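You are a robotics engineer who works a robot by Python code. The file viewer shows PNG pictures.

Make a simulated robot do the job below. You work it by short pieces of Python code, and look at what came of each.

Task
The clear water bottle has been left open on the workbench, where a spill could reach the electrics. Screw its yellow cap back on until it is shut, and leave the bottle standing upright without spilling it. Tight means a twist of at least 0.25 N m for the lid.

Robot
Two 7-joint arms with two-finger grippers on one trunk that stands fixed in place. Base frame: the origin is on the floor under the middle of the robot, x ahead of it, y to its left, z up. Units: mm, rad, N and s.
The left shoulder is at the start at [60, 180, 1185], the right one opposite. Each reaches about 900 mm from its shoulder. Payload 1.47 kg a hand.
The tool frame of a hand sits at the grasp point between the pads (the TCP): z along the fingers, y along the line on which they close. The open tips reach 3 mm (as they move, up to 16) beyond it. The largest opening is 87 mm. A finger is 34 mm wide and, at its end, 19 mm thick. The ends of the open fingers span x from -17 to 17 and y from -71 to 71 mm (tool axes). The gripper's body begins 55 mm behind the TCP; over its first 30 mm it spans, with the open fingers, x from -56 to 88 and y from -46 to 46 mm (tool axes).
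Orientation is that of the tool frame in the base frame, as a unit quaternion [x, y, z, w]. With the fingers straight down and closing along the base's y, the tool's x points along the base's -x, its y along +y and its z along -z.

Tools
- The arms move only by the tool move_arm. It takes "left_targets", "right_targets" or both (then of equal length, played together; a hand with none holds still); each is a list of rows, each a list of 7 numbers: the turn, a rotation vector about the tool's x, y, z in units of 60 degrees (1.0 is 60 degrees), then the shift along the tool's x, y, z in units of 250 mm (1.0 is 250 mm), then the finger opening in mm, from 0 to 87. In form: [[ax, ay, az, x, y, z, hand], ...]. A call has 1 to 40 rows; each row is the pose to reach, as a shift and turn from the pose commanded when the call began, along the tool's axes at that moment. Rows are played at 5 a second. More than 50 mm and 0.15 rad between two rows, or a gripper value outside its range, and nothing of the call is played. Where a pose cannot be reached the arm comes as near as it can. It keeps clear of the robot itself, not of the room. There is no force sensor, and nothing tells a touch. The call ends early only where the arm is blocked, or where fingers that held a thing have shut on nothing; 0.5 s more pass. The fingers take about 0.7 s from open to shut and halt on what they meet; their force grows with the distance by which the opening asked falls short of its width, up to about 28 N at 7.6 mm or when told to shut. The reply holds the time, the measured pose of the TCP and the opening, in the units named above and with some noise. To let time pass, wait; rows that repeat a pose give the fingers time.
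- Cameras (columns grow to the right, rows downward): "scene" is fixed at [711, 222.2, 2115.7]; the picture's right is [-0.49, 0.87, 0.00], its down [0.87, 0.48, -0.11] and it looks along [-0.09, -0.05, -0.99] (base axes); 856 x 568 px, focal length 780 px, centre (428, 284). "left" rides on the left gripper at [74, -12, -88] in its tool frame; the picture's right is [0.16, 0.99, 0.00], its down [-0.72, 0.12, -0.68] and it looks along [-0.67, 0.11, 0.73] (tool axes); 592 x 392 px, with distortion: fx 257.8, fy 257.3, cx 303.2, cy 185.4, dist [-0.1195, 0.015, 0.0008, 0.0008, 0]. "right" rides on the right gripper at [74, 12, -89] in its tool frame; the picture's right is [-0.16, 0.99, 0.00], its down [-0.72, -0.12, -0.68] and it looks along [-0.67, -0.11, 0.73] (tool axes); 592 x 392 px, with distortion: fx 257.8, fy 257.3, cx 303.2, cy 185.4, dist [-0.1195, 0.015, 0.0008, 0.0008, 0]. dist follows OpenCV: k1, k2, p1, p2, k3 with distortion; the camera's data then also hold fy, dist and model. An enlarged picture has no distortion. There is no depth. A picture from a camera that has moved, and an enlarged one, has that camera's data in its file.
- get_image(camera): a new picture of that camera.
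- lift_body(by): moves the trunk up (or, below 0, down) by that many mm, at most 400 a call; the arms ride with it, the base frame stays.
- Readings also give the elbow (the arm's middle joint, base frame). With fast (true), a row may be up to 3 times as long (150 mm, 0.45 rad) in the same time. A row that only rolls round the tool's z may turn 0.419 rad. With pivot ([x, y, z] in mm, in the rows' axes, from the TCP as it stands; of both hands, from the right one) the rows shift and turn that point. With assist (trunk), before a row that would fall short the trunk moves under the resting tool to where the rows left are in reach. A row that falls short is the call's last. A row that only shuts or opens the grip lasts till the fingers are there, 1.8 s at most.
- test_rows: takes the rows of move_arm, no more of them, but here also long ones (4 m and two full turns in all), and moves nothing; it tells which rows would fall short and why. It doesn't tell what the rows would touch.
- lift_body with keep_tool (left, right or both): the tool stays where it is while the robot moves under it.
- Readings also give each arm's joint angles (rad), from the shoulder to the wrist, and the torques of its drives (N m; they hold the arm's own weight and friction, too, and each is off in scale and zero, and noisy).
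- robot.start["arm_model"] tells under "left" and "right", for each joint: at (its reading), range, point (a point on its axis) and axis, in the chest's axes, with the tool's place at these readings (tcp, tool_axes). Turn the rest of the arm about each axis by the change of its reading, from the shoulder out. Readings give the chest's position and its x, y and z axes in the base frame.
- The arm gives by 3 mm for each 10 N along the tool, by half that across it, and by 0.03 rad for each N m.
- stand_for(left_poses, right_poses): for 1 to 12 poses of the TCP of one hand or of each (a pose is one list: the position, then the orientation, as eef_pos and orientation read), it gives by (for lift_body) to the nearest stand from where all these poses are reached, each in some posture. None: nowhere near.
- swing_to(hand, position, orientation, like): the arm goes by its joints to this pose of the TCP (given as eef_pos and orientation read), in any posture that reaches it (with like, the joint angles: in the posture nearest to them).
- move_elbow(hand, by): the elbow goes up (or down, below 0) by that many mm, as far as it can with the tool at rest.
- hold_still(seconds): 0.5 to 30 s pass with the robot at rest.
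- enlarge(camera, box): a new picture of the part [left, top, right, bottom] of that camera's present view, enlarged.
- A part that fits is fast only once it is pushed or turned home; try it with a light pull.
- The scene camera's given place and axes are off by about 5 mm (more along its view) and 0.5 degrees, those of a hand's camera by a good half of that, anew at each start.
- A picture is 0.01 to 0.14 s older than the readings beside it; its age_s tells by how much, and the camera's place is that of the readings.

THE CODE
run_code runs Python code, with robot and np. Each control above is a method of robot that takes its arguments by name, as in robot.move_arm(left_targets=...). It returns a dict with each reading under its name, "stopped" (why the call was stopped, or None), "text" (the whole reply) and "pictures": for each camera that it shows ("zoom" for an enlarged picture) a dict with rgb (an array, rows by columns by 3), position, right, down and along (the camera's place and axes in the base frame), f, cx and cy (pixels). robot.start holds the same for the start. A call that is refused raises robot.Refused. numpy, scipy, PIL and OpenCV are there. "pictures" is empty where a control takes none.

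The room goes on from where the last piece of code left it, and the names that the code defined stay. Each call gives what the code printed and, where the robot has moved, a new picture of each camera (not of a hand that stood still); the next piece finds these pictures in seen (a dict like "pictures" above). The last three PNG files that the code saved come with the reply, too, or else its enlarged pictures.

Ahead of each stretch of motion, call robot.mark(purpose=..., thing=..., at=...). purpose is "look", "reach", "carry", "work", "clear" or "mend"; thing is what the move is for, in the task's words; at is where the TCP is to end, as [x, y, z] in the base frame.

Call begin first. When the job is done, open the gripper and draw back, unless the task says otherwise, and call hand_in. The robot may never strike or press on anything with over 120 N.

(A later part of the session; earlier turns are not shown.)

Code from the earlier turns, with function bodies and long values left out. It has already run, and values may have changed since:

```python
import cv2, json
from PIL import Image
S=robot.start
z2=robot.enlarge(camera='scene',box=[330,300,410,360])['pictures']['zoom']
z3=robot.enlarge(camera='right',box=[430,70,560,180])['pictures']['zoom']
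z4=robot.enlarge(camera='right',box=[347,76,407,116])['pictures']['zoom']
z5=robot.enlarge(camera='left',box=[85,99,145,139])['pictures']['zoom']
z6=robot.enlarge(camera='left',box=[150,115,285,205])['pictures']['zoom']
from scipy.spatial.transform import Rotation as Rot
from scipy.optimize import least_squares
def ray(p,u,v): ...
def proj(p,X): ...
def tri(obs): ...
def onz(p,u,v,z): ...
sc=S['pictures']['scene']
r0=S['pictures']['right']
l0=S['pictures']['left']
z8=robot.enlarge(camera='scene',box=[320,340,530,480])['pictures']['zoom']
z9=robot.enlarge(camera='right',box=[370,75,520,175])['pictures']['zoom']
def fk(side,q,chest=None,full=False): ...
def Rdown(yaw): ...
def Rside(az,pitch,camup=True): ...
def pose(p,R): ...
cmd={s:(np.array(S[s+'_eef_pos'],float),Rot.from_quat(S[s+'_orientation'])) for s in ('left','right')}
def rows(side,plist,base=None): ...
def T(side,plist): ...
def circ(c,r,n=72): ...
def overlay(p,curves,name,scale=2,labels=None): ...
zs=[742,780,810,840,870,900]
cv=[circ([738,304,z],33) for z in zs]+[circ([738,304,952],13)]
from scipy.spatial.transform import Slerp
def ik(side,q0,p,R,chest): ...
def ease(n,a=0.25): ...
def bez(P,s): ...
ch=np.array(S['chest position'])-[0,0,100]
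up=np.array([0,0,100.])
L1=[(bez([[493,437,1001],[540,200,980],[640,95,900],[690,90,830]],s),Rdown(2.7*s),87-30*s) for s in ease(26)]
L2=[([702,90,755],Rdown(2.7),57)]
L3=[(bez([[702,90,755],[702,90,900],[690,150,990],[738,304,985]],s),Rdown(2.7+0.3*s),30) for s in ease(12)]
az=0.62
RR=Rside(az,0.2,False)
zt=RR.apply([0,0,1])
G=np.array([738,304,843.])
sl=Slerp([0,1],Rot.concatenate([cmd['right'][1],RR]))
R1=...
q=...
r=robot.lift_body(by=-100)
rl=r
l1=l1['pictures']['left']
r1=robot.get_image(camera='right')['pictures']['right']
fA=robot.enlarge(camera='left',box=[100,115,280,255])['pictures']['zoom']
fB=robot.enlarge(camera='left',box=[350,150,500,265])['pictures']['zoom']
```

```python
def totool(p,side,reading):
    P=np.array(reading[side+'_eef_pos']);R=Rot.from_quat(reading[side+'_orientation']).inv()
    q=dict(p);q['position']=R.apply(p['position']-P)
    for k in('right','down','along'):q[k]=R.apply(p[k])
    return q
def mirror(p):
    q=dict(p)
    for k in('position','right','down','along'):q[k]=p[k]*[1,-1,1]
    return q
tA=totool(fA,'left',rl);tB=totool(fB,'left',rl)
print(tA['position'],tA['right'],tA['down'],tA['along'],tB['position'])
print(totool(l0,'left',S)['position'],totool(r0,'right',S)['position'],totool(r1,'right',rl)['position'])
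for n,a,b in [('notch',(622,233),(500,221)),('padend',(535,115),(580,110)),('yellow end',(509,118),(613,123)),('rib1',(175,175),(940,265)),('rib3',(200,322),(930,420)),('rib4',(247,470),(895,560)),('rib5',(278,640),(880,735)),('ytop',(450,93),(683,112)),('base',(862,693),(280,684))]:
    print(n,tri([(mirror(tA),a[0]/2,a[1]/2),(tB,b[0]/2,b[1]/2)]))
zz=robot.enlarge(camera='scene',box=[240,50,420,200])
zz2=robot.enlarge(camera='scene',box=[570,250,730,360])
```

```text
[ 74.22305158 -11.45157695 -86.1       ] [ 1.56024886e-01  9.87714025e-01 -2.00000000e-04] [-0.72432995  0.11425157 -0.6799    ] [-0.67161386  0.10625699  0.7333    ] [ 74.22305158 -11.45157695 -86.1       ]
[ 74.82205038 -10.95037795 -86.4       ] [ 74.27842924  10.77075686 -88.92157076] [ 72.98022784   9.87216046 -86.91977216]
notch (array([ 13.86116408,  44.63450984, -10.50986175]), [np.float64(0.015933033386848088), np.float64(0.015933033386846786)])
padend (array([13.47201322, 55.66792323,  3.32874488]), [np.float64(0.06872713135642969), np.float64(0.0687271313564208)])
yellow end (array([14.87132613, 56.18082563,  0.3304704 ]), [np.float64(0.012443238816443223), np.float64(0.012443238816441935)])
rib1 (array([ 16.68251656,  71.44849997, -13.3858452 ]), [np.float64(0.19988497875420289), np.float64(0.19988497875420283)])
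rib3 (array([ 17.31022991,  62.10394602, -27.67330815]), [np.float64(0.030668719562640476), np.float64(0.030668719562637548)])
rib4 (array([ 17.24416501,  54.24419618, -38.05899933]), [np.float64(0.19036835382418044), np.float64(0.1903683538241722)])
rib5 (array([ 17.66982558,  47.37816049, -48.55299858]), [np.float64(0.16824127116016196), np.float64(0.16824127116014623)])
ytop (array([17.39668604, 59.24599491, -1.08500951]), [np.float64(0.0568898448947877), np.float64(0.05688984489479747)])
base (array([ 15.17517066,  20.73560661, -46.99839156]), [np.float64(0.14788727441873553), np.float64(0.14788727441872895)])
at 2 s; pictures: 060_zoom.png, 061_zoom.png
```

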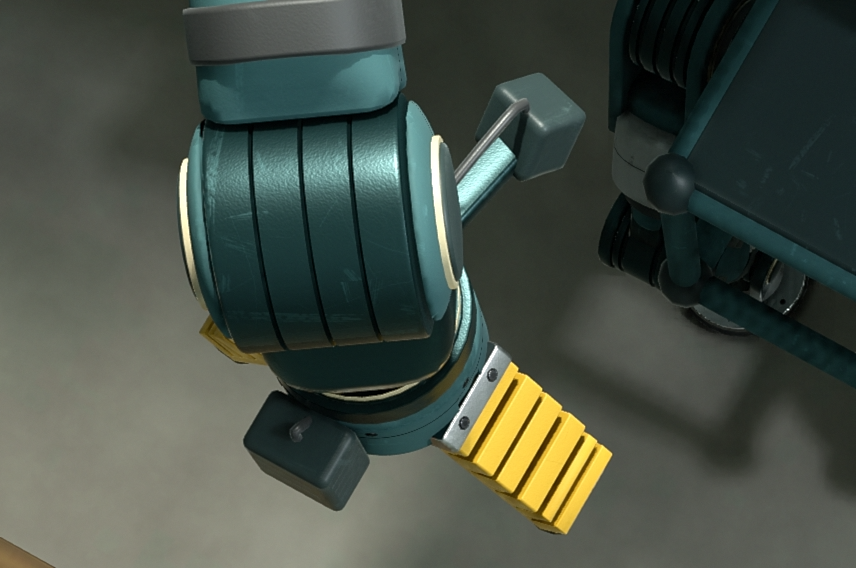

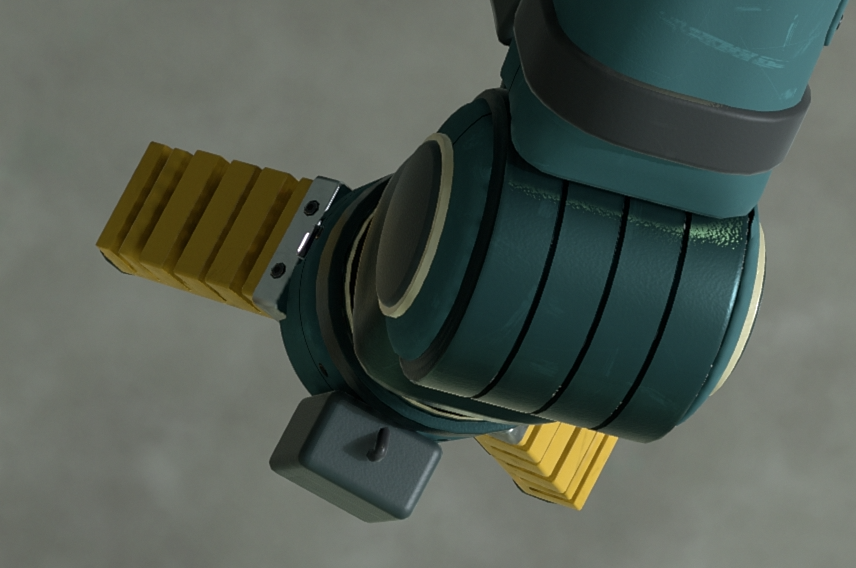

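```python
cmd['left']=(np.array([493.8,437.1,1001.0]),Rdown(0));cmd['right']=(np.array([526.7,-41.8,1089.2]),Rdown(0))
LOG=[]
def go(left=None,right=None,quiet=False,**kw):
    a={}
    if left is not None:a['left_targets']=rows('left',left)
    if right is not None:a['right_targets']=rows('right',right)
    r=robot.move_arm(**a,**kw)
    for s,pl in(('left',left),('right',right)):
        if pl is not None: cmd[s]=(np.array(pl[-1][0],float),pl[-1][1])
    LOG.append(r)
    if not quiet or r['stopped']: print(r['text'])
    if r['stopped']:print('STOPPED',r['stopped'])
    return r
cz1=robot.enlarge(camera='left',box=[56,127,116,167])['pictures']['zoom']
cz2=robot.enlarge(camera='right',box=[359,97,419,137])['pictures']['zoom']
bz2=robot.enlarge(camera='right',box=[432,103,592,209])['pictures']['zoom']
L1=[(bez([cmd['left'][0],[535,210,980],[660,100,900],[700,90,800]],s),Rdown(2.7*s),87-32*s) for s in ease(25)]
print(T('left',L1))
robot.mark(purpose='reach',thing='yellow cap',at=[700,90,800])
r2=go(left=L1)
```

```text
every row is in reach
t: 7.1
left_eef_pos: [700.3, 89.5, 802.5]
left_orientation: [0.976, -0.219, -0.003, 0.0]
left_width: 57.4
left_joint angles: [-0.316, 1.344, -0.527, 0.97, 0.208, 0.941, 2.738]
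left_joint torques: [-7.75, -17.03, -2.01, -5.35, 0.18, -0.11, -0.07]
left_elbow: [410.2, 108.5, 1166.4]
right_eef_pos: [525.9, -42.0, 1090.1]
right_orientation: [-0.001, 1.0, -0.001, 0.0]
right_width: 86.7
right_joint angles: [-0.361, 0.508, 0.051, 1.676, -0.382, 1.133, 0.602]
right_joint torques: [-3.74, -12.52, 3.53, -6.43, -0.15, 0.02, -0.07]
right_elbow: [255.7, -211.0, 1391.9]
left joints allow a turn about the tool's z of: [6.283, -0.349]
trunk travel left (down, up): [-84.0, 146.0]
chest position: [30.2, 0.0, 1085.1]
chest axes: [[1.0, 0.0, -0.0001], [0.0, 1.0, 0.0], [0.0001, 0.0, 1.0]]
at 7 s; pictures: scene, left, 062_zoom.png, 063_zoom.png, 064_zoom.png
```

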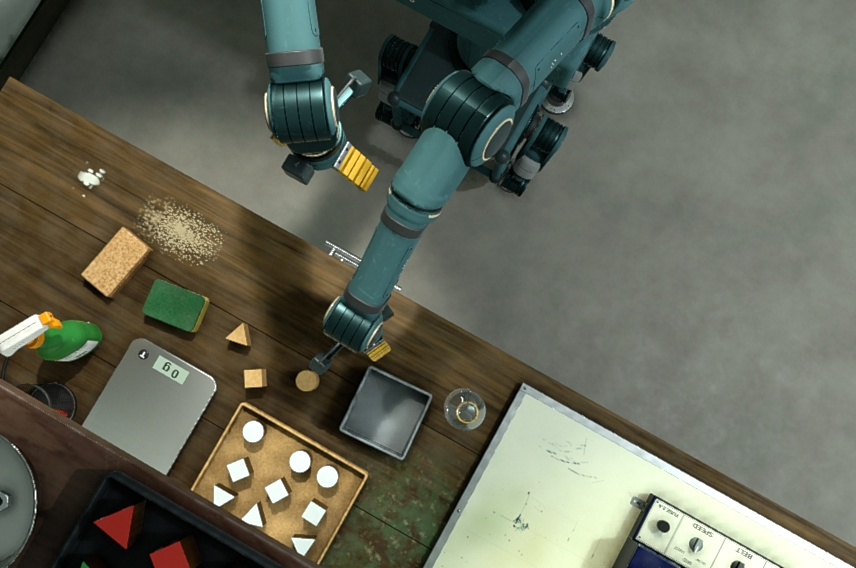

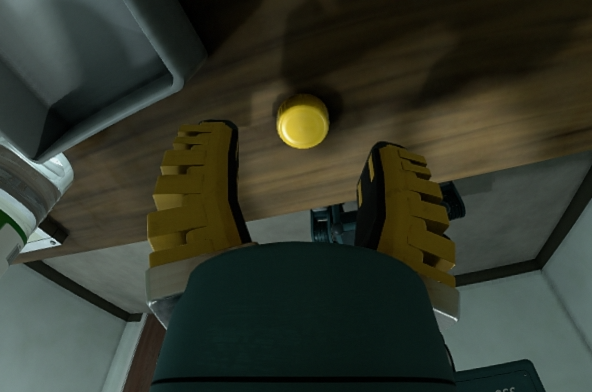

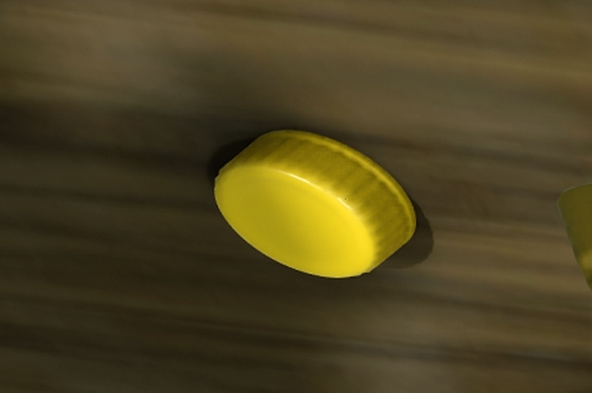

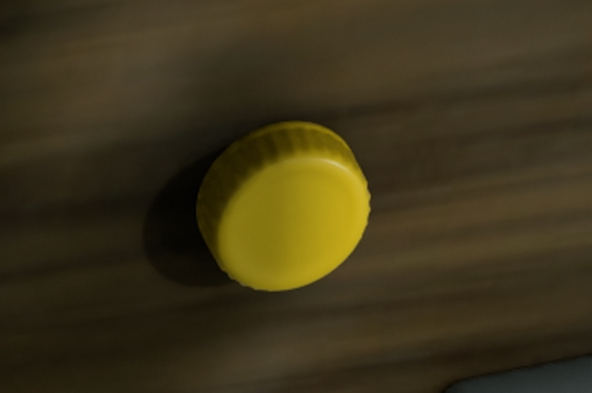

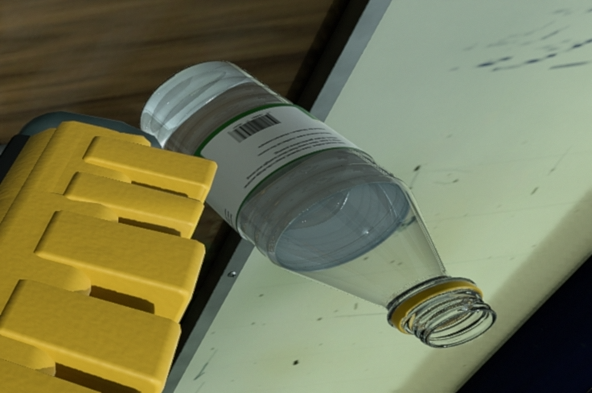

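```python
l2=seen['left']
cz3=robot.enlarge(camera='left',box=[248,85,358,158])['pictures']['zoom']
fC=robot.enlarge(camera='left',box=[130,110,330,250])['pictures']['zoom']
fD=robot.enlarge(camera='left',box=[300,130,480,255])['pictures']['zoom']
def bright(p,name,g=0.55,scale=2):
    im=(255*(p['rgb']/255.)**g).astype(np.uint8);Image.fromarray(cv2.resize(im,None,fx=scale,fy=scale,interpolation=cv2.INTER_CUBIC)).save(name)
bright(cz3,'a.png',0.7);bright(fC,'b.png');bright(fD,'c.png')
print(cz3['position'],l2['position'],totool(cz3,'left',r2)['position'])
for i in range(3):
    g=robot.get_image(camera='left');print(g.keys(),g['pictures']['left']['position'])
```

```text
[773.7  69.1 889.6] [773.7  69.1 889.6] [ 74.56806384 -12.80185039 -87.55481987]
dict_keys(['stopped', 'text', 'taken', 'pictures']) [773.7  69.1 889.6]
dict_keys(['stopped', 'text', 'taken', 'pictures']) [773.7  69.1 889.6]
dict_keys(['stopped', 'text', 'taken', 'pictures']) [773.7  69.1 889.6]
at 7 s; pictures: a.png, b.png, c.png
```

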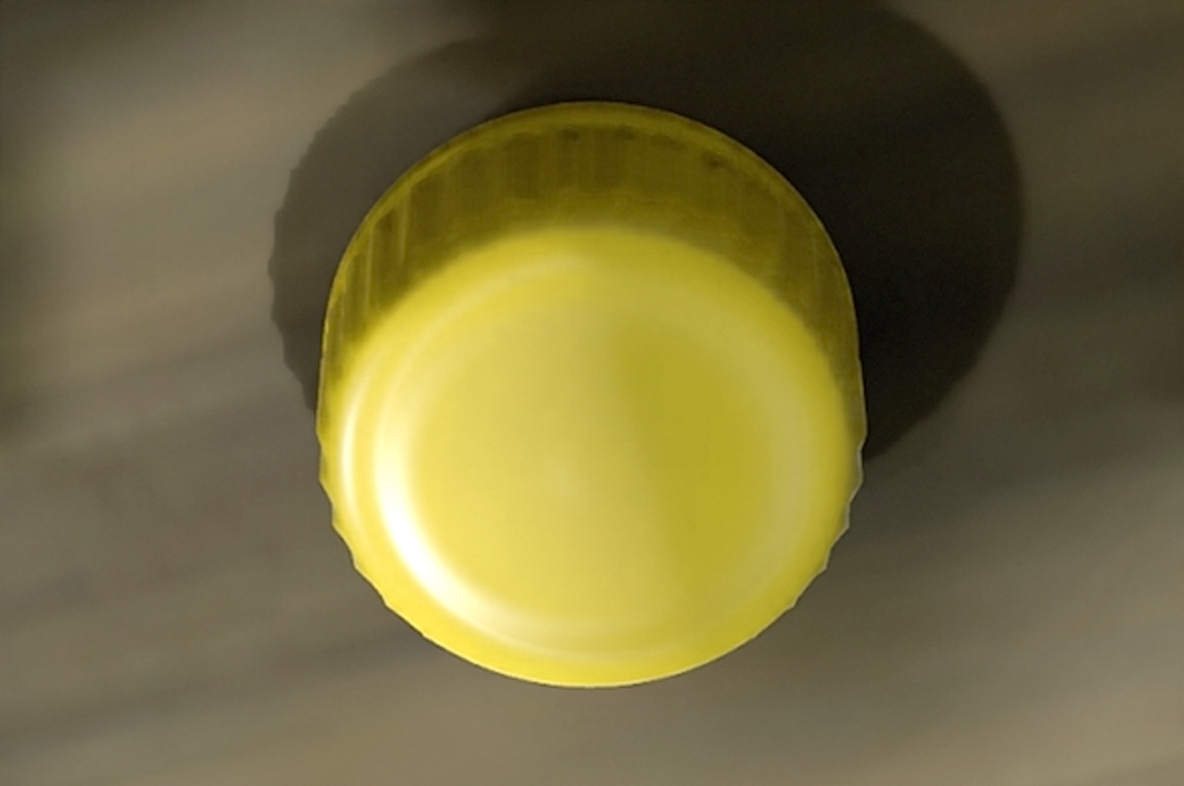

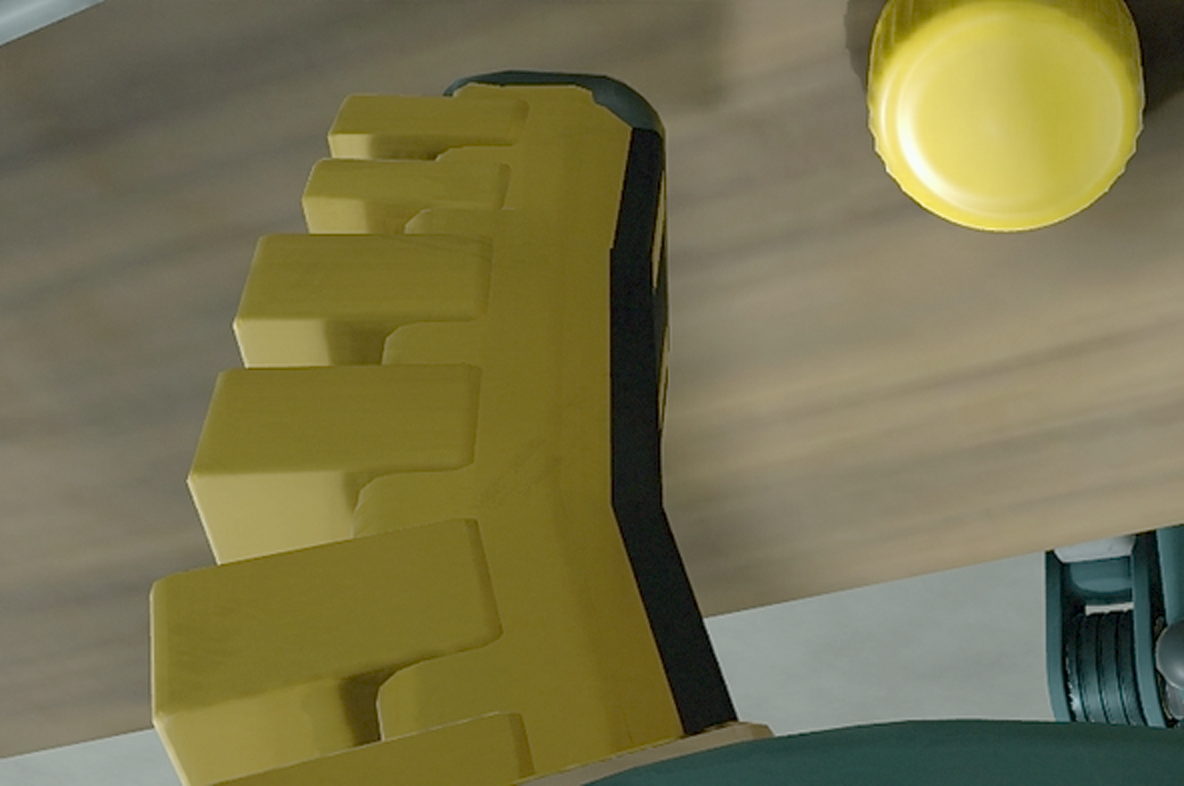

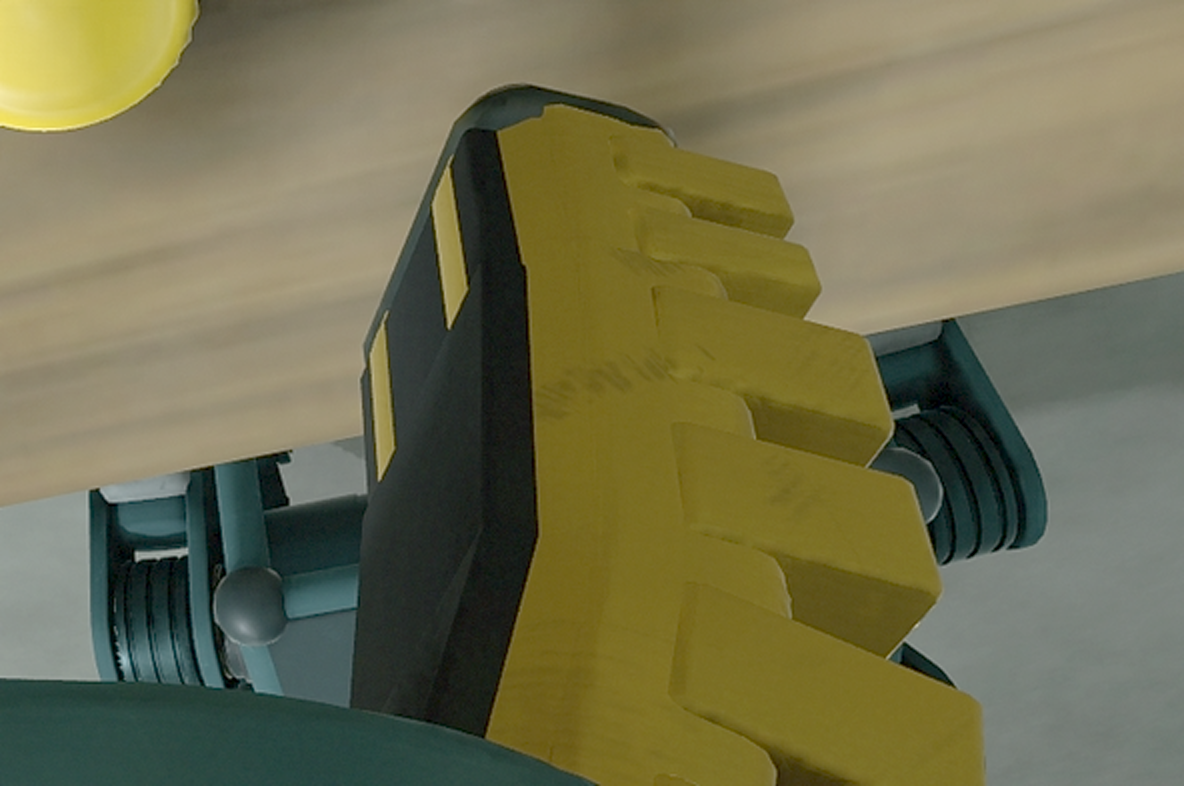

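```python
CAM={'left':np.array([74.3,-11.6,-87.8]),'right':np.array([74.2,11.6,-88.8])}
AX={'left':np.array([tA['right'],tA['down'],tA['along']])}
t=totool(r0,'right',S);AX['right']=np.array([t['right'],t['down'],t['along']])
t=totool(cz3,'left',r2);print(AX['left'],t['right'],t['down'],t['along'])
def intool(p,side):
    q=dict(p);q['position']=CAM[side].copy();q['right'],q['down'],q['along']=AX[side];return q
def toolpose(p,side):
    R=Rot.from_matrix(np.array([p['right'],p['down'],p['along']]).T@AX[side]);return p['position']-R.apply(CAM[side]),R
tC=intool(fC,'left');tD=intool(fD,'left')
for n,a,b in [('j2',(611,249),(524,266)),('j1',(612,503),(538,536)),('tip',(631,128),(498,130)),('tip in',(660,133),(466,130)),('j1 in',(663,505),(482,522)),('ytop',(585,86),(557,104))]:
    print(n,tri([(mirror(tC),a[0]/2,a[1]/2),(tD,b[0]/2,b[1]/2)]))
def capcontour(p,thr=0.62):
    im=cv2.GaussianBlur(p['rgb'].astype(np.float32),(0,0),0.8)
    R,G,B=im[...,0],im[...,1],im[...,2]
    m=((G-B)/(G+4)>thr)&(G>0.7*R)
    m=cv2.morphologyEx(m.astype(np.uint8),cv2.MORPH_OPEN,np.ones((3,3),np.uint8))
    cs,_=cv2.findContours(m,cv2.RETR_EXTERNAL,cv2.CHAIN_APPROX_NONE)
    return max(cs,key=cv2.contourArea)[:,0,:]+0.5
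ang=np.linspace(0,2*np.pi,48,endpoint=False);D=np.c_[np.cos(ang),np.sin(ang)]
def capmodel(c,r,h):
    return np.vstack([circ([c[0],c[1],c[2]],r),circ([c[0],c[1],c[2]+h-1.5],r-0.3),circ([c[0],c[1],c[2]+h],r-1.8)])
views=[z5,cz1,cz3,z4,cz2]
sup=[(capcontour(p)@D.T).max(0) for p in views]
def res(x,idx):
    return np.concatenate([((proj(views[i],capmodel(x[:3],x[3],x[4]))@D.T).max(0)-sup[i])*np.linalg.norm(views[i]['position']-x[:3])/views[i]['f'] for i in idx])
for idx in([0,1,2],[0,1,2,3,4],[2,3,4]):
    o=least_squares(res,[702,90,741,16,14],args=(idx,));print(idx,o.x.round(2),o.fun.std())
for i in range(5):
    o=least_squares(lambda x:res(np.r_[x[:3],15.8,x[3]],[i]),[702,90,741,14]);print(i,o.x.round(2),o.fun.std())
print(toolpose(cz3,'left')[0],toolpose(l1,'left')[0],toolpose(l0,'left')[0])
```

```text
[[ 1.56024886e-01  9.87714025e-01 -2.00000000e-04]
 [-7.24329952e-01  1.14251570e-01 -6.79900000e-01]
 [-6.71613857e-01  1.06256986e-01  7.33300000e-01]] [1.57642745e-01 9.87520532e-01 6.74253857e-04] [-0.72410071  0.1161145  -0.67982172] [-0.6713291   0.10661257  0.73338236]
j2 (array([14.16685796, 30.88818817, -8.43653345]), [np.float64(0.034373148124792745), np.float64(0.03437314812479951)])
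j1 (array([ 14.46915909,  25.57203137, -33.22152821]), [np.float64(0.016406251533347724), np.float64(0.01640625153334112)])
tip (array([14.17372534, 32.7785619 ,  7.99067663]), [np.float64(0.12874680524383947), np.float64(0.12874680524384421)])
tip in (array([13.52257402, 30.62006599,  8.64206242]), [np.float64(0.010013035112110285), np.float64(0.010013035112124782)])
j1 in (array([ 13.69422093,  22.83835729, -32.07290265]), [np.float64(0.10793676084743747), np.float64(0.10793676084743874)])
ytop (array([17.36187922, 36.21408153,  7.83398102]), [np.float64(6.681705093235131e-05), np.float64(6.681705094474681e-05)])
[0, 1, 2] [699.89  91.97 744.17  15.71  13.52] 0.9658890581498513
[0, 1, 2, 3, 4] [701.14  90.44 742.94  15.74  13.66] 1.3517435411048653
[2, 3, 4] [700.24  89.24 746.79  15.83  12.3 ] 0.9245446330816087
0 [698.92  92.51 745.87  13.4 ] 0.2504666153331711
1 [700.51  92.45 743.89  13.3 ] 0.20754653412454468
2 [698.88  91.14 744.67  12.56] 0.1137912277428831
3 [695.64  86.3  758.07  11.26] 0.09307348387489141
4 [695.46  86.27 754.47  11.55] 0.09518774131640143
[701.05611934  90.42876876 802.23959578] [ 494.47665142  437.44857665 1000.8       ] [ 492.83158846  437.21049646 1099.74141507]
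at 7 s; pictures: none, as the robot has not moved
```

```python
def capfit_tool(p,r=15.75,h=12.8):
    tp=intool(p,'left');s=(capcontour(p)@D.T).max(0)
    def f(x):
        M=capmodel([0,0,0],r,x[3])*[1,1,-1]+x[:3]
        return (proj(tp,M)@D.T).max(0)-s
    o=least_squares(f,[0,0,40,h]);return o.x,o.fun.std()
c,e=capfit_tool(cz3);print(c,e)
p0,R0=cmd['left']
tgt=p0+R0.apply([c[0]-0.2,c[1],c[2]-17.0]);print(tgt)
robot.mark(purpose='reach',thing='yellow cap',at=list(tgt))
r3=go(left=[(p0+(tgt-p0)*s,R0,55-9*s) for s in (0.35,0.7,0.92,1)])
cz4=robot.enlarge(camera='left',box=[220,110,390,223])['pictures']['zoom'];bright(cz4,'a.png',0.7)
print(toolpose(cz4,'left')[0])
```

```text
[-1.67166571  0.21102844 57.0133108  12.44973457] 0.9054092250884056
[698.21768986  90.60912733 759.9866892 ]
t: 8.3
left_eef_pos: [698.4, 91.0, 762.4]
left_orientation: [0.976, -0.22, 0.001, -0.001]
left_width: 47.6
left_joint angles: [-0.288, 1.41, -0.52, 0.946, 0.218, 0.887, 2.733]
left_joint torques: [-5.85, -14.27, -0.86, -4.84, 0.44, -0.6, -0.2]
left_elbow: [414.5, 110.6, 1140.6]
right_eef_pos: [525.4, -42.0, 1090.4]
right_orientation: [-0.001, 1.0, -0.001, 0.0]
right_width: 86.7
right_joint angles: [-0.361, 0.508, 0.051, 1.676, -0.382, 1.133, 0.602]
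right_joint torques: [-3.74, -12.35, 4.15, -6.28, -0.03, -0.04, -0.05]
right_elbow: [255.7, -211.0, 1391.9]
left joints allow a turn about the tool's z of: [6.283, -0.349]
trunk travel left (down, up): [-84.0, 146.0]
chest position: [29.6, 0.0, 1085.2]
chest axes: [[1.0, 0.0, 0.0005], [0.0, 1.0, 0.0], [-0.0005, 0.0, 1.0]]
[697.98480592  93.18196893 762.84577978]
at 8 s; pictures: scene, left, a.png
```

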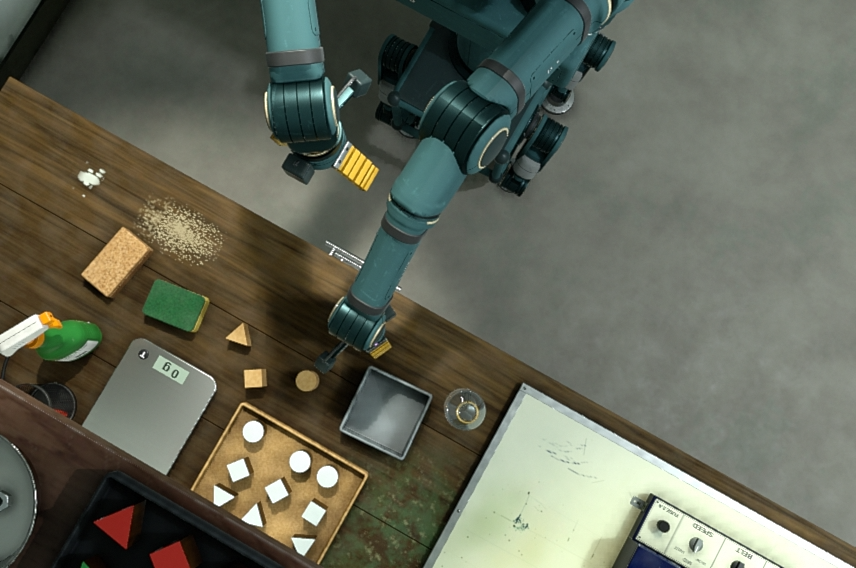

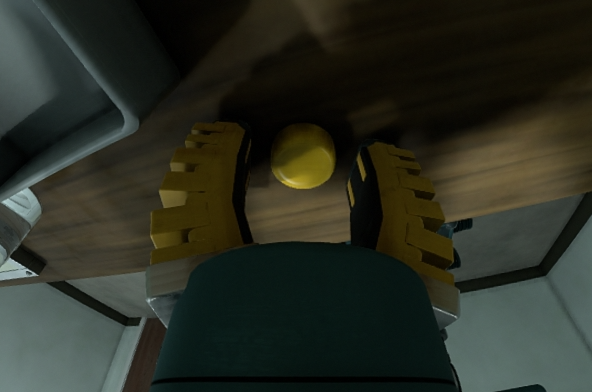

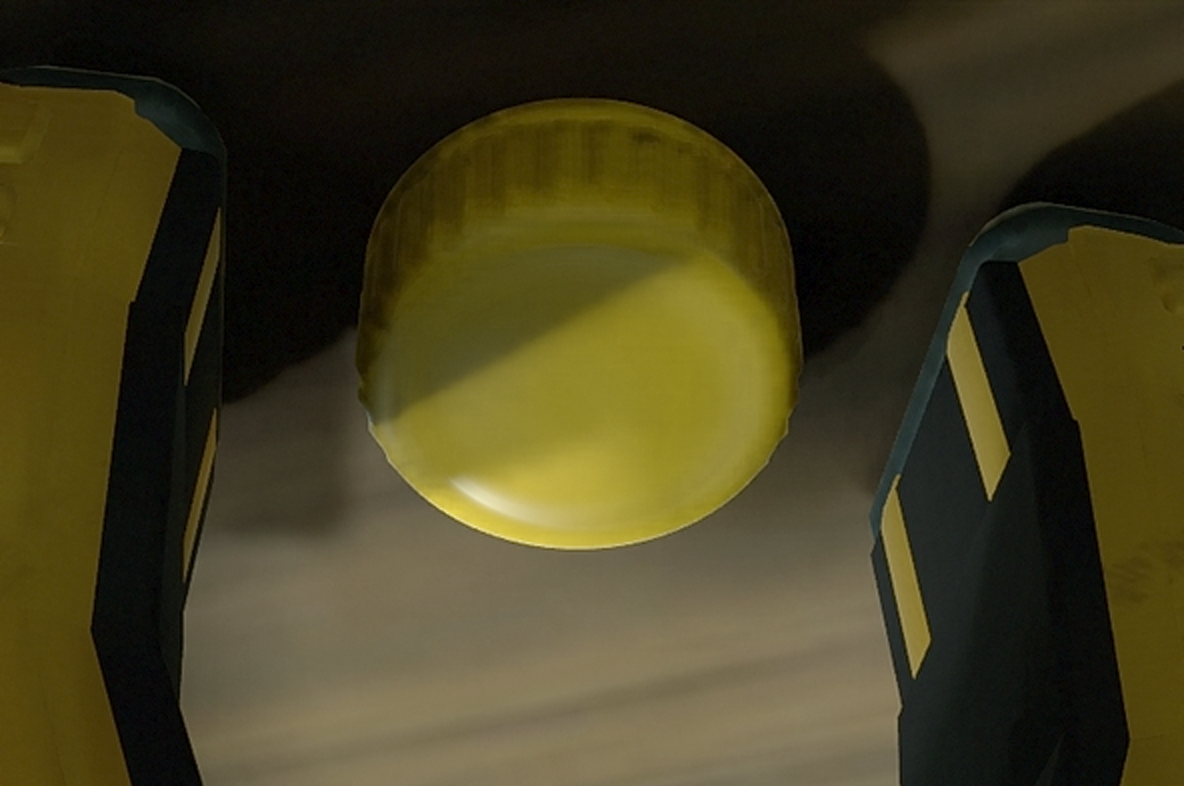

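```python
t4=intool(cz4,'left')
for n,a,b in [('s1a',(219,209),(967,293)),('s1d',(187,385),(990,501)),('s1c',(184,345),(1010,453)),('s2a',(216,410),(899,474)),('s2d',(185,583),(914,679)),('s2c',(183,545),(931,640)),('j2',(131,301),(1079,421)),('tip',(181,148),(1018,263)),('j1',(91,629),(1129,741)),('ytop',(132,98),(1071,228))]:
    print(n,tri([(mirror(t4),a[0]/2,a[1]/2),(t4,b[0]/2,b[1]/2)]))
for r_ in (15.5,15.75,16):
    print(r_,capfit_tool(cz3,r_),capfit_tool(cz4,r_))
c,e=capfit_tool(cz4)
overlay(t4,[circ(c[:3],15.75),circ(c[:3]-[0,0,c[3]-1.5],15.45)],'a.png')
```

```text
s1a (array([10.45014946, 24.79555207,  8.52791366]), [np.float64(0.4898354326294449), np.float64(0.48983543262943496)])
s1d (array([ 8.48870671, 24.11293004, -8.72810022]), [np.float64(0.5572162218151409), np.float64(0.557216221815136)])
s1c (array([11.55709443, 24.34189405, -8.3470418 ]), [np.float64(0.17017212260836181), np.float64(0.17017212260837794)])
s2a (array([-5.45518372, 24.57088572,  7.76922666]), [np.float64(0.6525282368400293), np.float64(0.6525282368400207)])
s2d (array([-7.9372918 , 24.1875236 , -8.54592861]), [np.float64(0.5383581267276721), np.float64(0.5383581267276693)])
s2c (array([-4.56543012, 24.3584566 , -8.3086811 ]), [np.float64(0.3728877239522589), np.float64(0.37288772395224346)])
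j2 (array([15.25522423, 27.00817429, -9.5280321 ]), [np.float64(0.01562573828890609), np.float64(0.015625738288887407)])
tip (array([13.84290627, 27.30985204,  8.67387669]), [np.float64(0.04927791038881245), np.float64(0.049277910388817805)])
j1 (array([ 14.96905712,  24.32316168, -33.6263023 ]), [np.float64(0.043511510251740916), np.float64(0.04351151025176091)])
ytop (array([15.81786414, 30.65417684, 10.57677136]), [np.float64(0.008592233377046846), np.float64(0.008592233377042286)])
15.5 (array([-4.55689107e-01,  2.19914093e-02,  5.46891756e+01,  1.22735911e+01]), np.float64(0.8999339059998114)) (array([-0.34608526,  0.33324619, 20.13958837, 13.73550075]), np.float64(0.742862761921192))
15.75 (array([-1.67166571,  0.21102844, 57.0133108 , 12.44973457]), np.float64(0.9054092250884056)) (array([-1.56054208,  0.52739708, 21.90083662, 13.9354984 ]), np.float64(0.7431650973723205))
16 (array([-2.88764554,  0.40006597, 59.33745417, 12.62588182]), np.float64(0.9107765254528831)) (array([-2.77500347,  0.7215487 , 23.66209383, 14.13550051]), np.float64(0.7435350254896826))
at 8 s; pictures: a.png
```

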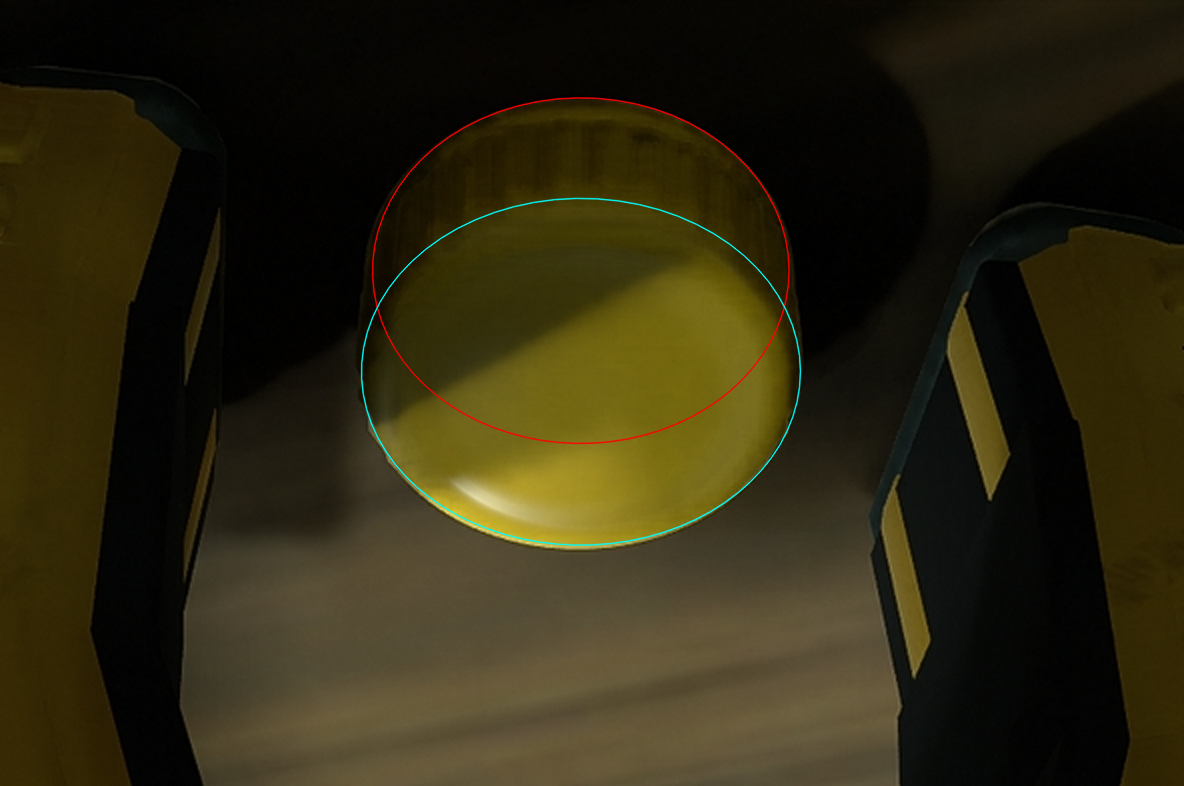

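```python
pA=robot.enlarge(camera='left',box=[170,115,320,215])['pictures']['zoom']
pB=robot.enlarge(camera='left',box=[290,132,440,232])['pictures']['zoom']
bright(pA,'a.png',0.5);bright(pB,'b.png',0.5)
```

```text
at 8 s; pictures: a.png, b.png
```

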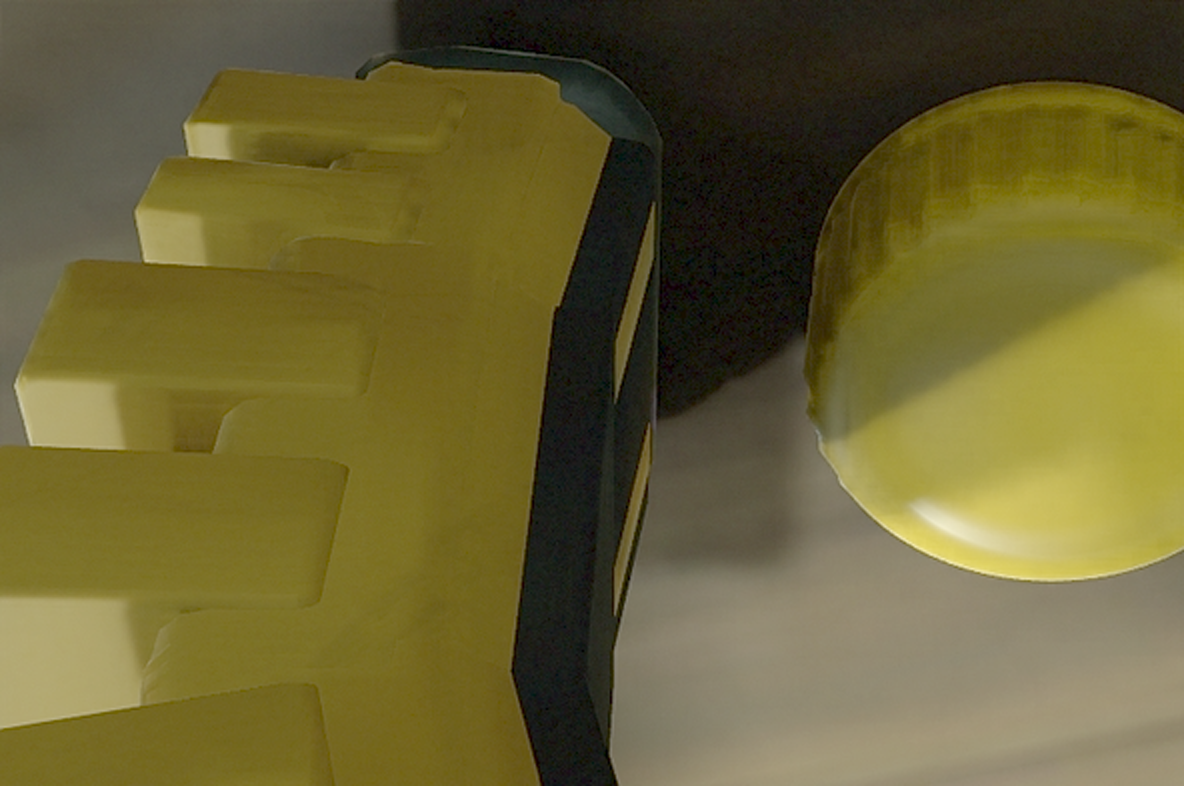

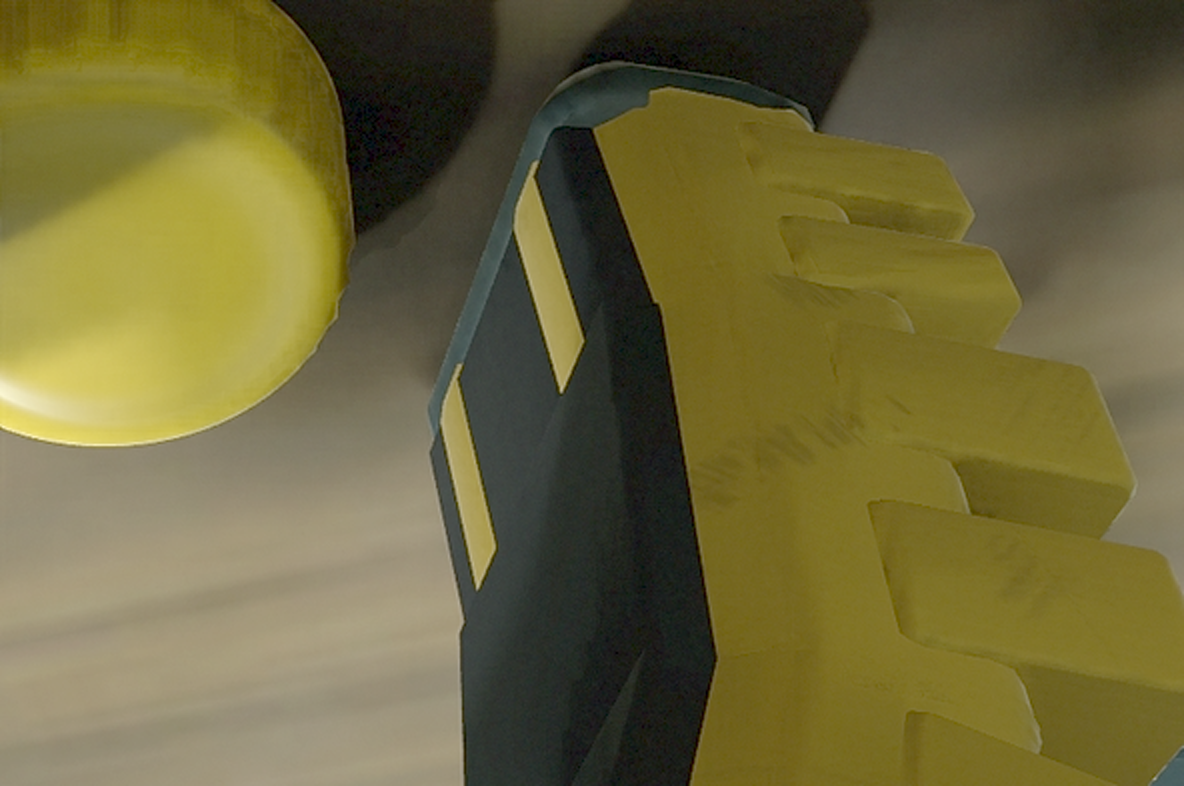

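```python
def rot180(p):
    q=dict(p)
    for k in('position','right','down','along'):q[k]=p[k]*[-1,-1,1]
    return q
mp=[('notch',fA,(622,233),fB,(500,221)),('yend',fA,(509,118),fB,(613,123)),('rib1',fA,(175,175),fB,(940,265)),('ytop',fA,(450,93),fB,(683,112)),
('j2',fC,(611,249),fD,(524,266)),('j1',fC,(612,503),fD,(538,536)),('tip',fC,(631,128),fD,(498,130)),
('j2',pA,(554,307),pB,(660,304)),('j1',pA,(512,670),pB,(717,658)),('tip',pA,(612,137),pB,(593,128)),('ytop',pA,(559,83),pB,(650,90)),('rib1b',pA,(184,125),pB,(975,214)),('rib2b',pA,(134,212),pB,(1022,303))]
rp=[('a',pA,(617,402),pB,(495,549)),('b',pA,(615,357),pB,(477,591)),('c',pA,(614,619),pB,(584,342)),('d',pA,(613,578),pB,(562,393))]
def camp(p,x):
    q=dict(p);q['position']=np.array([74.3,x[0],-87.8]);q['right'],q['down'],q['along']=Rot.from_rotvec(x[1:4]).apply(AX['left']);return q
def sd(o1,o2):
    (a,d),(b,e)=ray(*o1),ray(*o2);n=np.cross(d,e);return (a-b)@n/np.linalg.norm(n)
def obs(x):
    return [(n,(f(camp(A,x)),a[0]/2,a[1]/2),(camp(B,x),b[0]/2,b[1]/2)) for f,L in((mirror,mp),(rot180,rp)) for n,A,a,B,b in L]
def f(x): return np.r_[[sd(a,b)/0.08 for n,a,b in obs(x)],(x[0]+11.6)/2,x[1:]/0.004]
o=least_squares(f,[-11.6,0,0,0],loss='soft_l1');print(o.x,o.fun.round(1))
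for n,a,b in obs(o.x):print(n,tri([a,b])[0].round(2))
xcal=o.x
from scipy.ndimage import map_coordinates
def capedge(p,thr=0.62,w=7):
    c=capcontour(p,thr);c=cv2.convexHull(c.astype(np.float32))[:,0,:];m=(c.max(0)+c.min(0))/2
    a=np.arctan2(*(c-m).T[::-1]);rr=np.linalg.norm(c-m,axis=1)
    im=cv2.GaussianBlur(p['rgb'].astype(np.float32),(0,0),0.8);Y=(im[...,1]+im[...,0])/2-1.4*im[...,2]
    out=[]
    for t in np.linspace(-np.pi,np.pi,180,endpoint=False):
        r_=np.interp(t,a,rr,period=2*np.pi)+np.arange(-w,w,0.25);v=0
        for dt in(-0.01,0,0.01): v=v+map_coordinates(Y,[m[1]+r_*np.sin(t+dt)-0.5,m[0]+r_*np.cos(t+dt)-0.5],order=1)
        k=np.argmin(np.convolve(np.gradient(v),np.ones(5),'same'));out.append(m+r_[k]*np.array([np.cos(t),np.sin(t)]))
    return np.array(out)
s=(capedge(z2,0.55)@D.T).max(0)
o=least_squares(lambda x:(proj(z2,capmodel([x[0],x[1],743],x[2],13))@D.T).max(0)-s,[702,90,16]);print('scene',o.x,o.fun.std())
def capfit_tool(p,r=15.75,h=12.8):
    tp=camp(p,xcal);s=(capedge(p)@D.T).max(0)
    o=least_squares(lambda x:(proj(tp,capmodel([0,0,0],r,x[3])*[1,1,-1]+x[:3])@D.T).max(0)-s,[0,0,40,h]);return o.x.round(2),o.fun.std()
for r_ in (15.5,15.75,16): print(r_,capfit_tool(cz3,r_),capfit_tool(cz4,r_))
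```

```text
[-1.16826681e+01  7.72228924e-04 -1.18321748e-03  2.17658537e-03] [-1.8 -1.7  2.9 -0.6 -0.1 -1.   2.1 -0.3 -0.4 -1.2 -0.3  3.6  4.8  1.4
 -1.6  1.  -0.8 -0.   0.2 -0.3  0.5]
notch [11.34 46.46 -9.17]
yend [12.26 58.59  2.29]
rib1 [ 13.94  74.79 -11.73]
ytop [14.88 61.8   0.83]
j2 [12.49 31.68 -6.45]
j1 [ 12.95  26.17 -31.98]
tip [12.42 33.65 10.5 ]
j2 [13.31 27.85 -7.2 ]
j1 [ 13.64  24.83 -32.53]
tip [12.23 27.95 11.03]
ytop [14.12 31.32 13.06]
rib1b [13.69 49.69  4.57]
rib2b [13.94 49.32 -4.15]
a [-7.13 24.82 -6.64]
b [-10.53  24.74  -7.08]
c [ 9.53 24.95 -6.5 ]
d [ 5.89 24.91 -6.74]
scene [703.96490644  96.12004174  15.7092712 ] 0.5757586217296522
15.5 (array([-1.08, -0.28, 55.34, 12.4 ]), np.float64(0.7330819085243425)) (array([ 0.7 , -0.34, 17.82, 12.78]), np.float64(0.8172218461454249))
15.75 (array([-2.31, -0.09, 57.68, 12.58]), np.float64(0.7378107347755933)) (array([-0.5 , -0.15, 19.55, 12.97]), np.float64(0.8225661882044759))
16 (array([-3.53,  0.09, 60.01, 12.76]), np.float64(0.7424783705934334)) (array([-1.69,  0.03, 21.27, 13.15]), np.float64(0.827780716111804))
at 8 s; pictures: none, as the robot has not moved
```

```python
p=zz2['pictures']['zoom'];a=onz(p,97,245,1014);b=onz(p,583,510,1014);c=onz(p,152,143,1014);print(a,b,c,np.linalg.norm(a-b),np.linalg.norm(a-c))
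p=zz['pictures']['zoom'];a=onz(p,612,453,1103);b=onz(p,567,533,1103);print(a,b,np.linalg.norm(a-b))
p=zz2['pictures']['zoom']
im=p['rgb'];A=im[120:320,70:270];B=im[370:568,470:670]
Image.fromarray(cv2.resize(np.hstack([A[:198],B]).astype(np.uint8),None,fx=3,fy=3,interpolation=cv2.INTER_CUBIC)).save('a.png')
for n,a,b in [('rib1 tipside',(175,175),(940,265)),('rib1 baseside',(190,228),(925,315))]:
    print(n,tri([(mirror(camp(fA,xcal)),a[0]/2,a[1]/2),(camp(fB,xcal),b[0]/2,b[1]/2)]))
print(tri([(mirror(camp(pA,xcal)),356/2,77/2),(camp(pB,xcal),812/2,116/2)]))
for r_ in (r2,r3): print(fk('left',r_['left_joint angles'],r_['chest position'])[0])
```

```text
[ 513.9303163   368.73946694 1014.        ] [ 513.72704213  518.37317926 1014.        ] [ 481.6286313   368.81546268 1014.        ] 149.63385038854017 32.30177439654252
[ 512.85411118   37.04937519 1103.        ] [ 545.36854161   37.36271022 1103.        ] 32.51594016288746
rib1 tipside (array([ 13.94127809,  74.78596389, -11.73343933]), [np.float64(0.11750828110187272), np.float64(0.11750828110188119)])
rib1 baseside (array([ 13.21225688,  71.6928572 , -16.14699817]), [np.float64(0.17610327727637107), np.float64(0.17610327727634928)])
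(array([11.15254256, 43.91130256, 16.5785691 ]), [np.float64(0.49665743685467933), np.float64(0.49665743685468844)])
[701.1677064   88.95411076 802.8276634 ]
[698.45364669  90.11222495 763.55080438]
at 8 s; pictures: a.png
```

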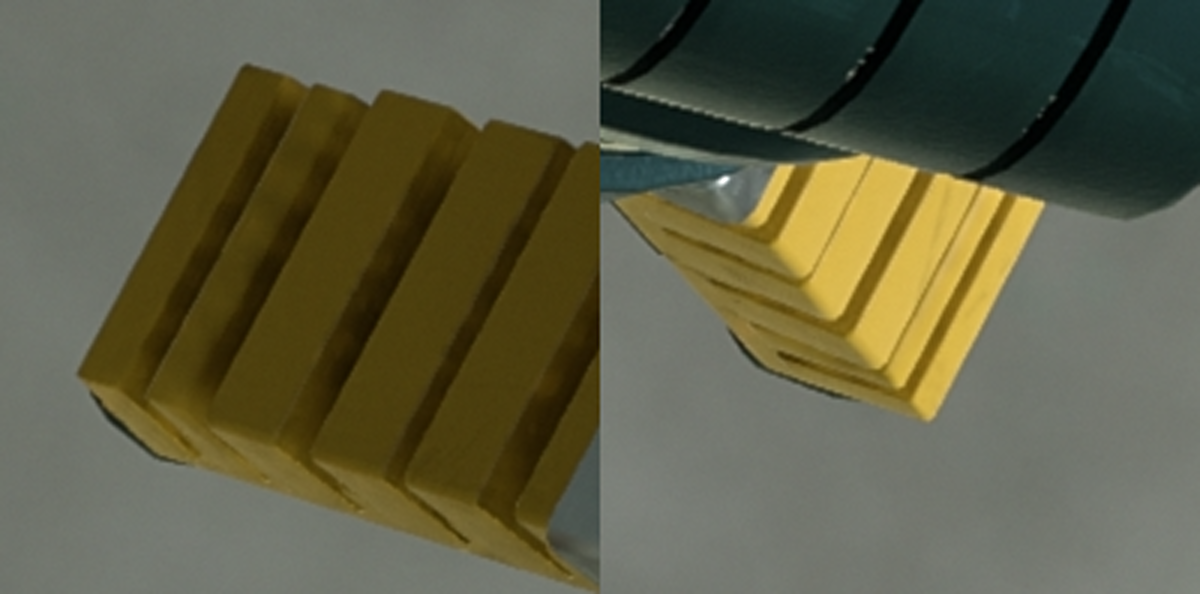

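```python
p0,R0=cmd['left'];tgt=p0+R0.apply([0.6,-0.1,2.0])
robot.mark(purpose='reach',thing='yellow cap',at=list(tgt))
r4=go(left=[(tgt,R0,37),(tgt,R0,29),(tgt,R0,20)])
cz5=robot.enlarge(camera='left',box=[220,110,390,223])['pictures']['zoom'];bright(cz5,'a.png',0.55)
```

```text
t: 10.0
left_eef_pos: [696.4, 88.9, 763.9]
left_orientation: [0.976, -0.22, -0.001, 0.004]
left_width: 25.4
left_joint angles: [-0.284, 1.414, -0.517, 0.937, 0.222, 0.897, 2.733]
left_joint torques: [-3.14, -12.81, -3.51, -3.67, -0.62, -0.9, -0.22]
left_elbow: [414.5, 109.6, 1142.2]
right_eef_pos: [525.6, -41.7, 1089.9]
right_orientation: [-0.001, 1.0, -0.001, 0.001]
right_width: 86.7
right_joint angles: [-0.361, 0.508, 0.051, 1.676, -0.382, 1.133, 0.602]
right_joint torques: [-3.68, -12.7, 3.61, -6.57, -0.13, -0.06, 0.0]
right_elbow: [255.7, -211.0, 1391.9]
left joints allow a turn about the tool's z of: [6.283, -0.349]
trunk travel left (down, up): [-84.0, 146.0]
chest position: [28.6, 1.0, 1086.6]
chest axes: [[1.0, 0.0, 0.0013], [0.0, 1.0, 0.0004], [-0.0013, -0.0004, 1.0]]
at 10 s; pictures: scene, left, a.png
```

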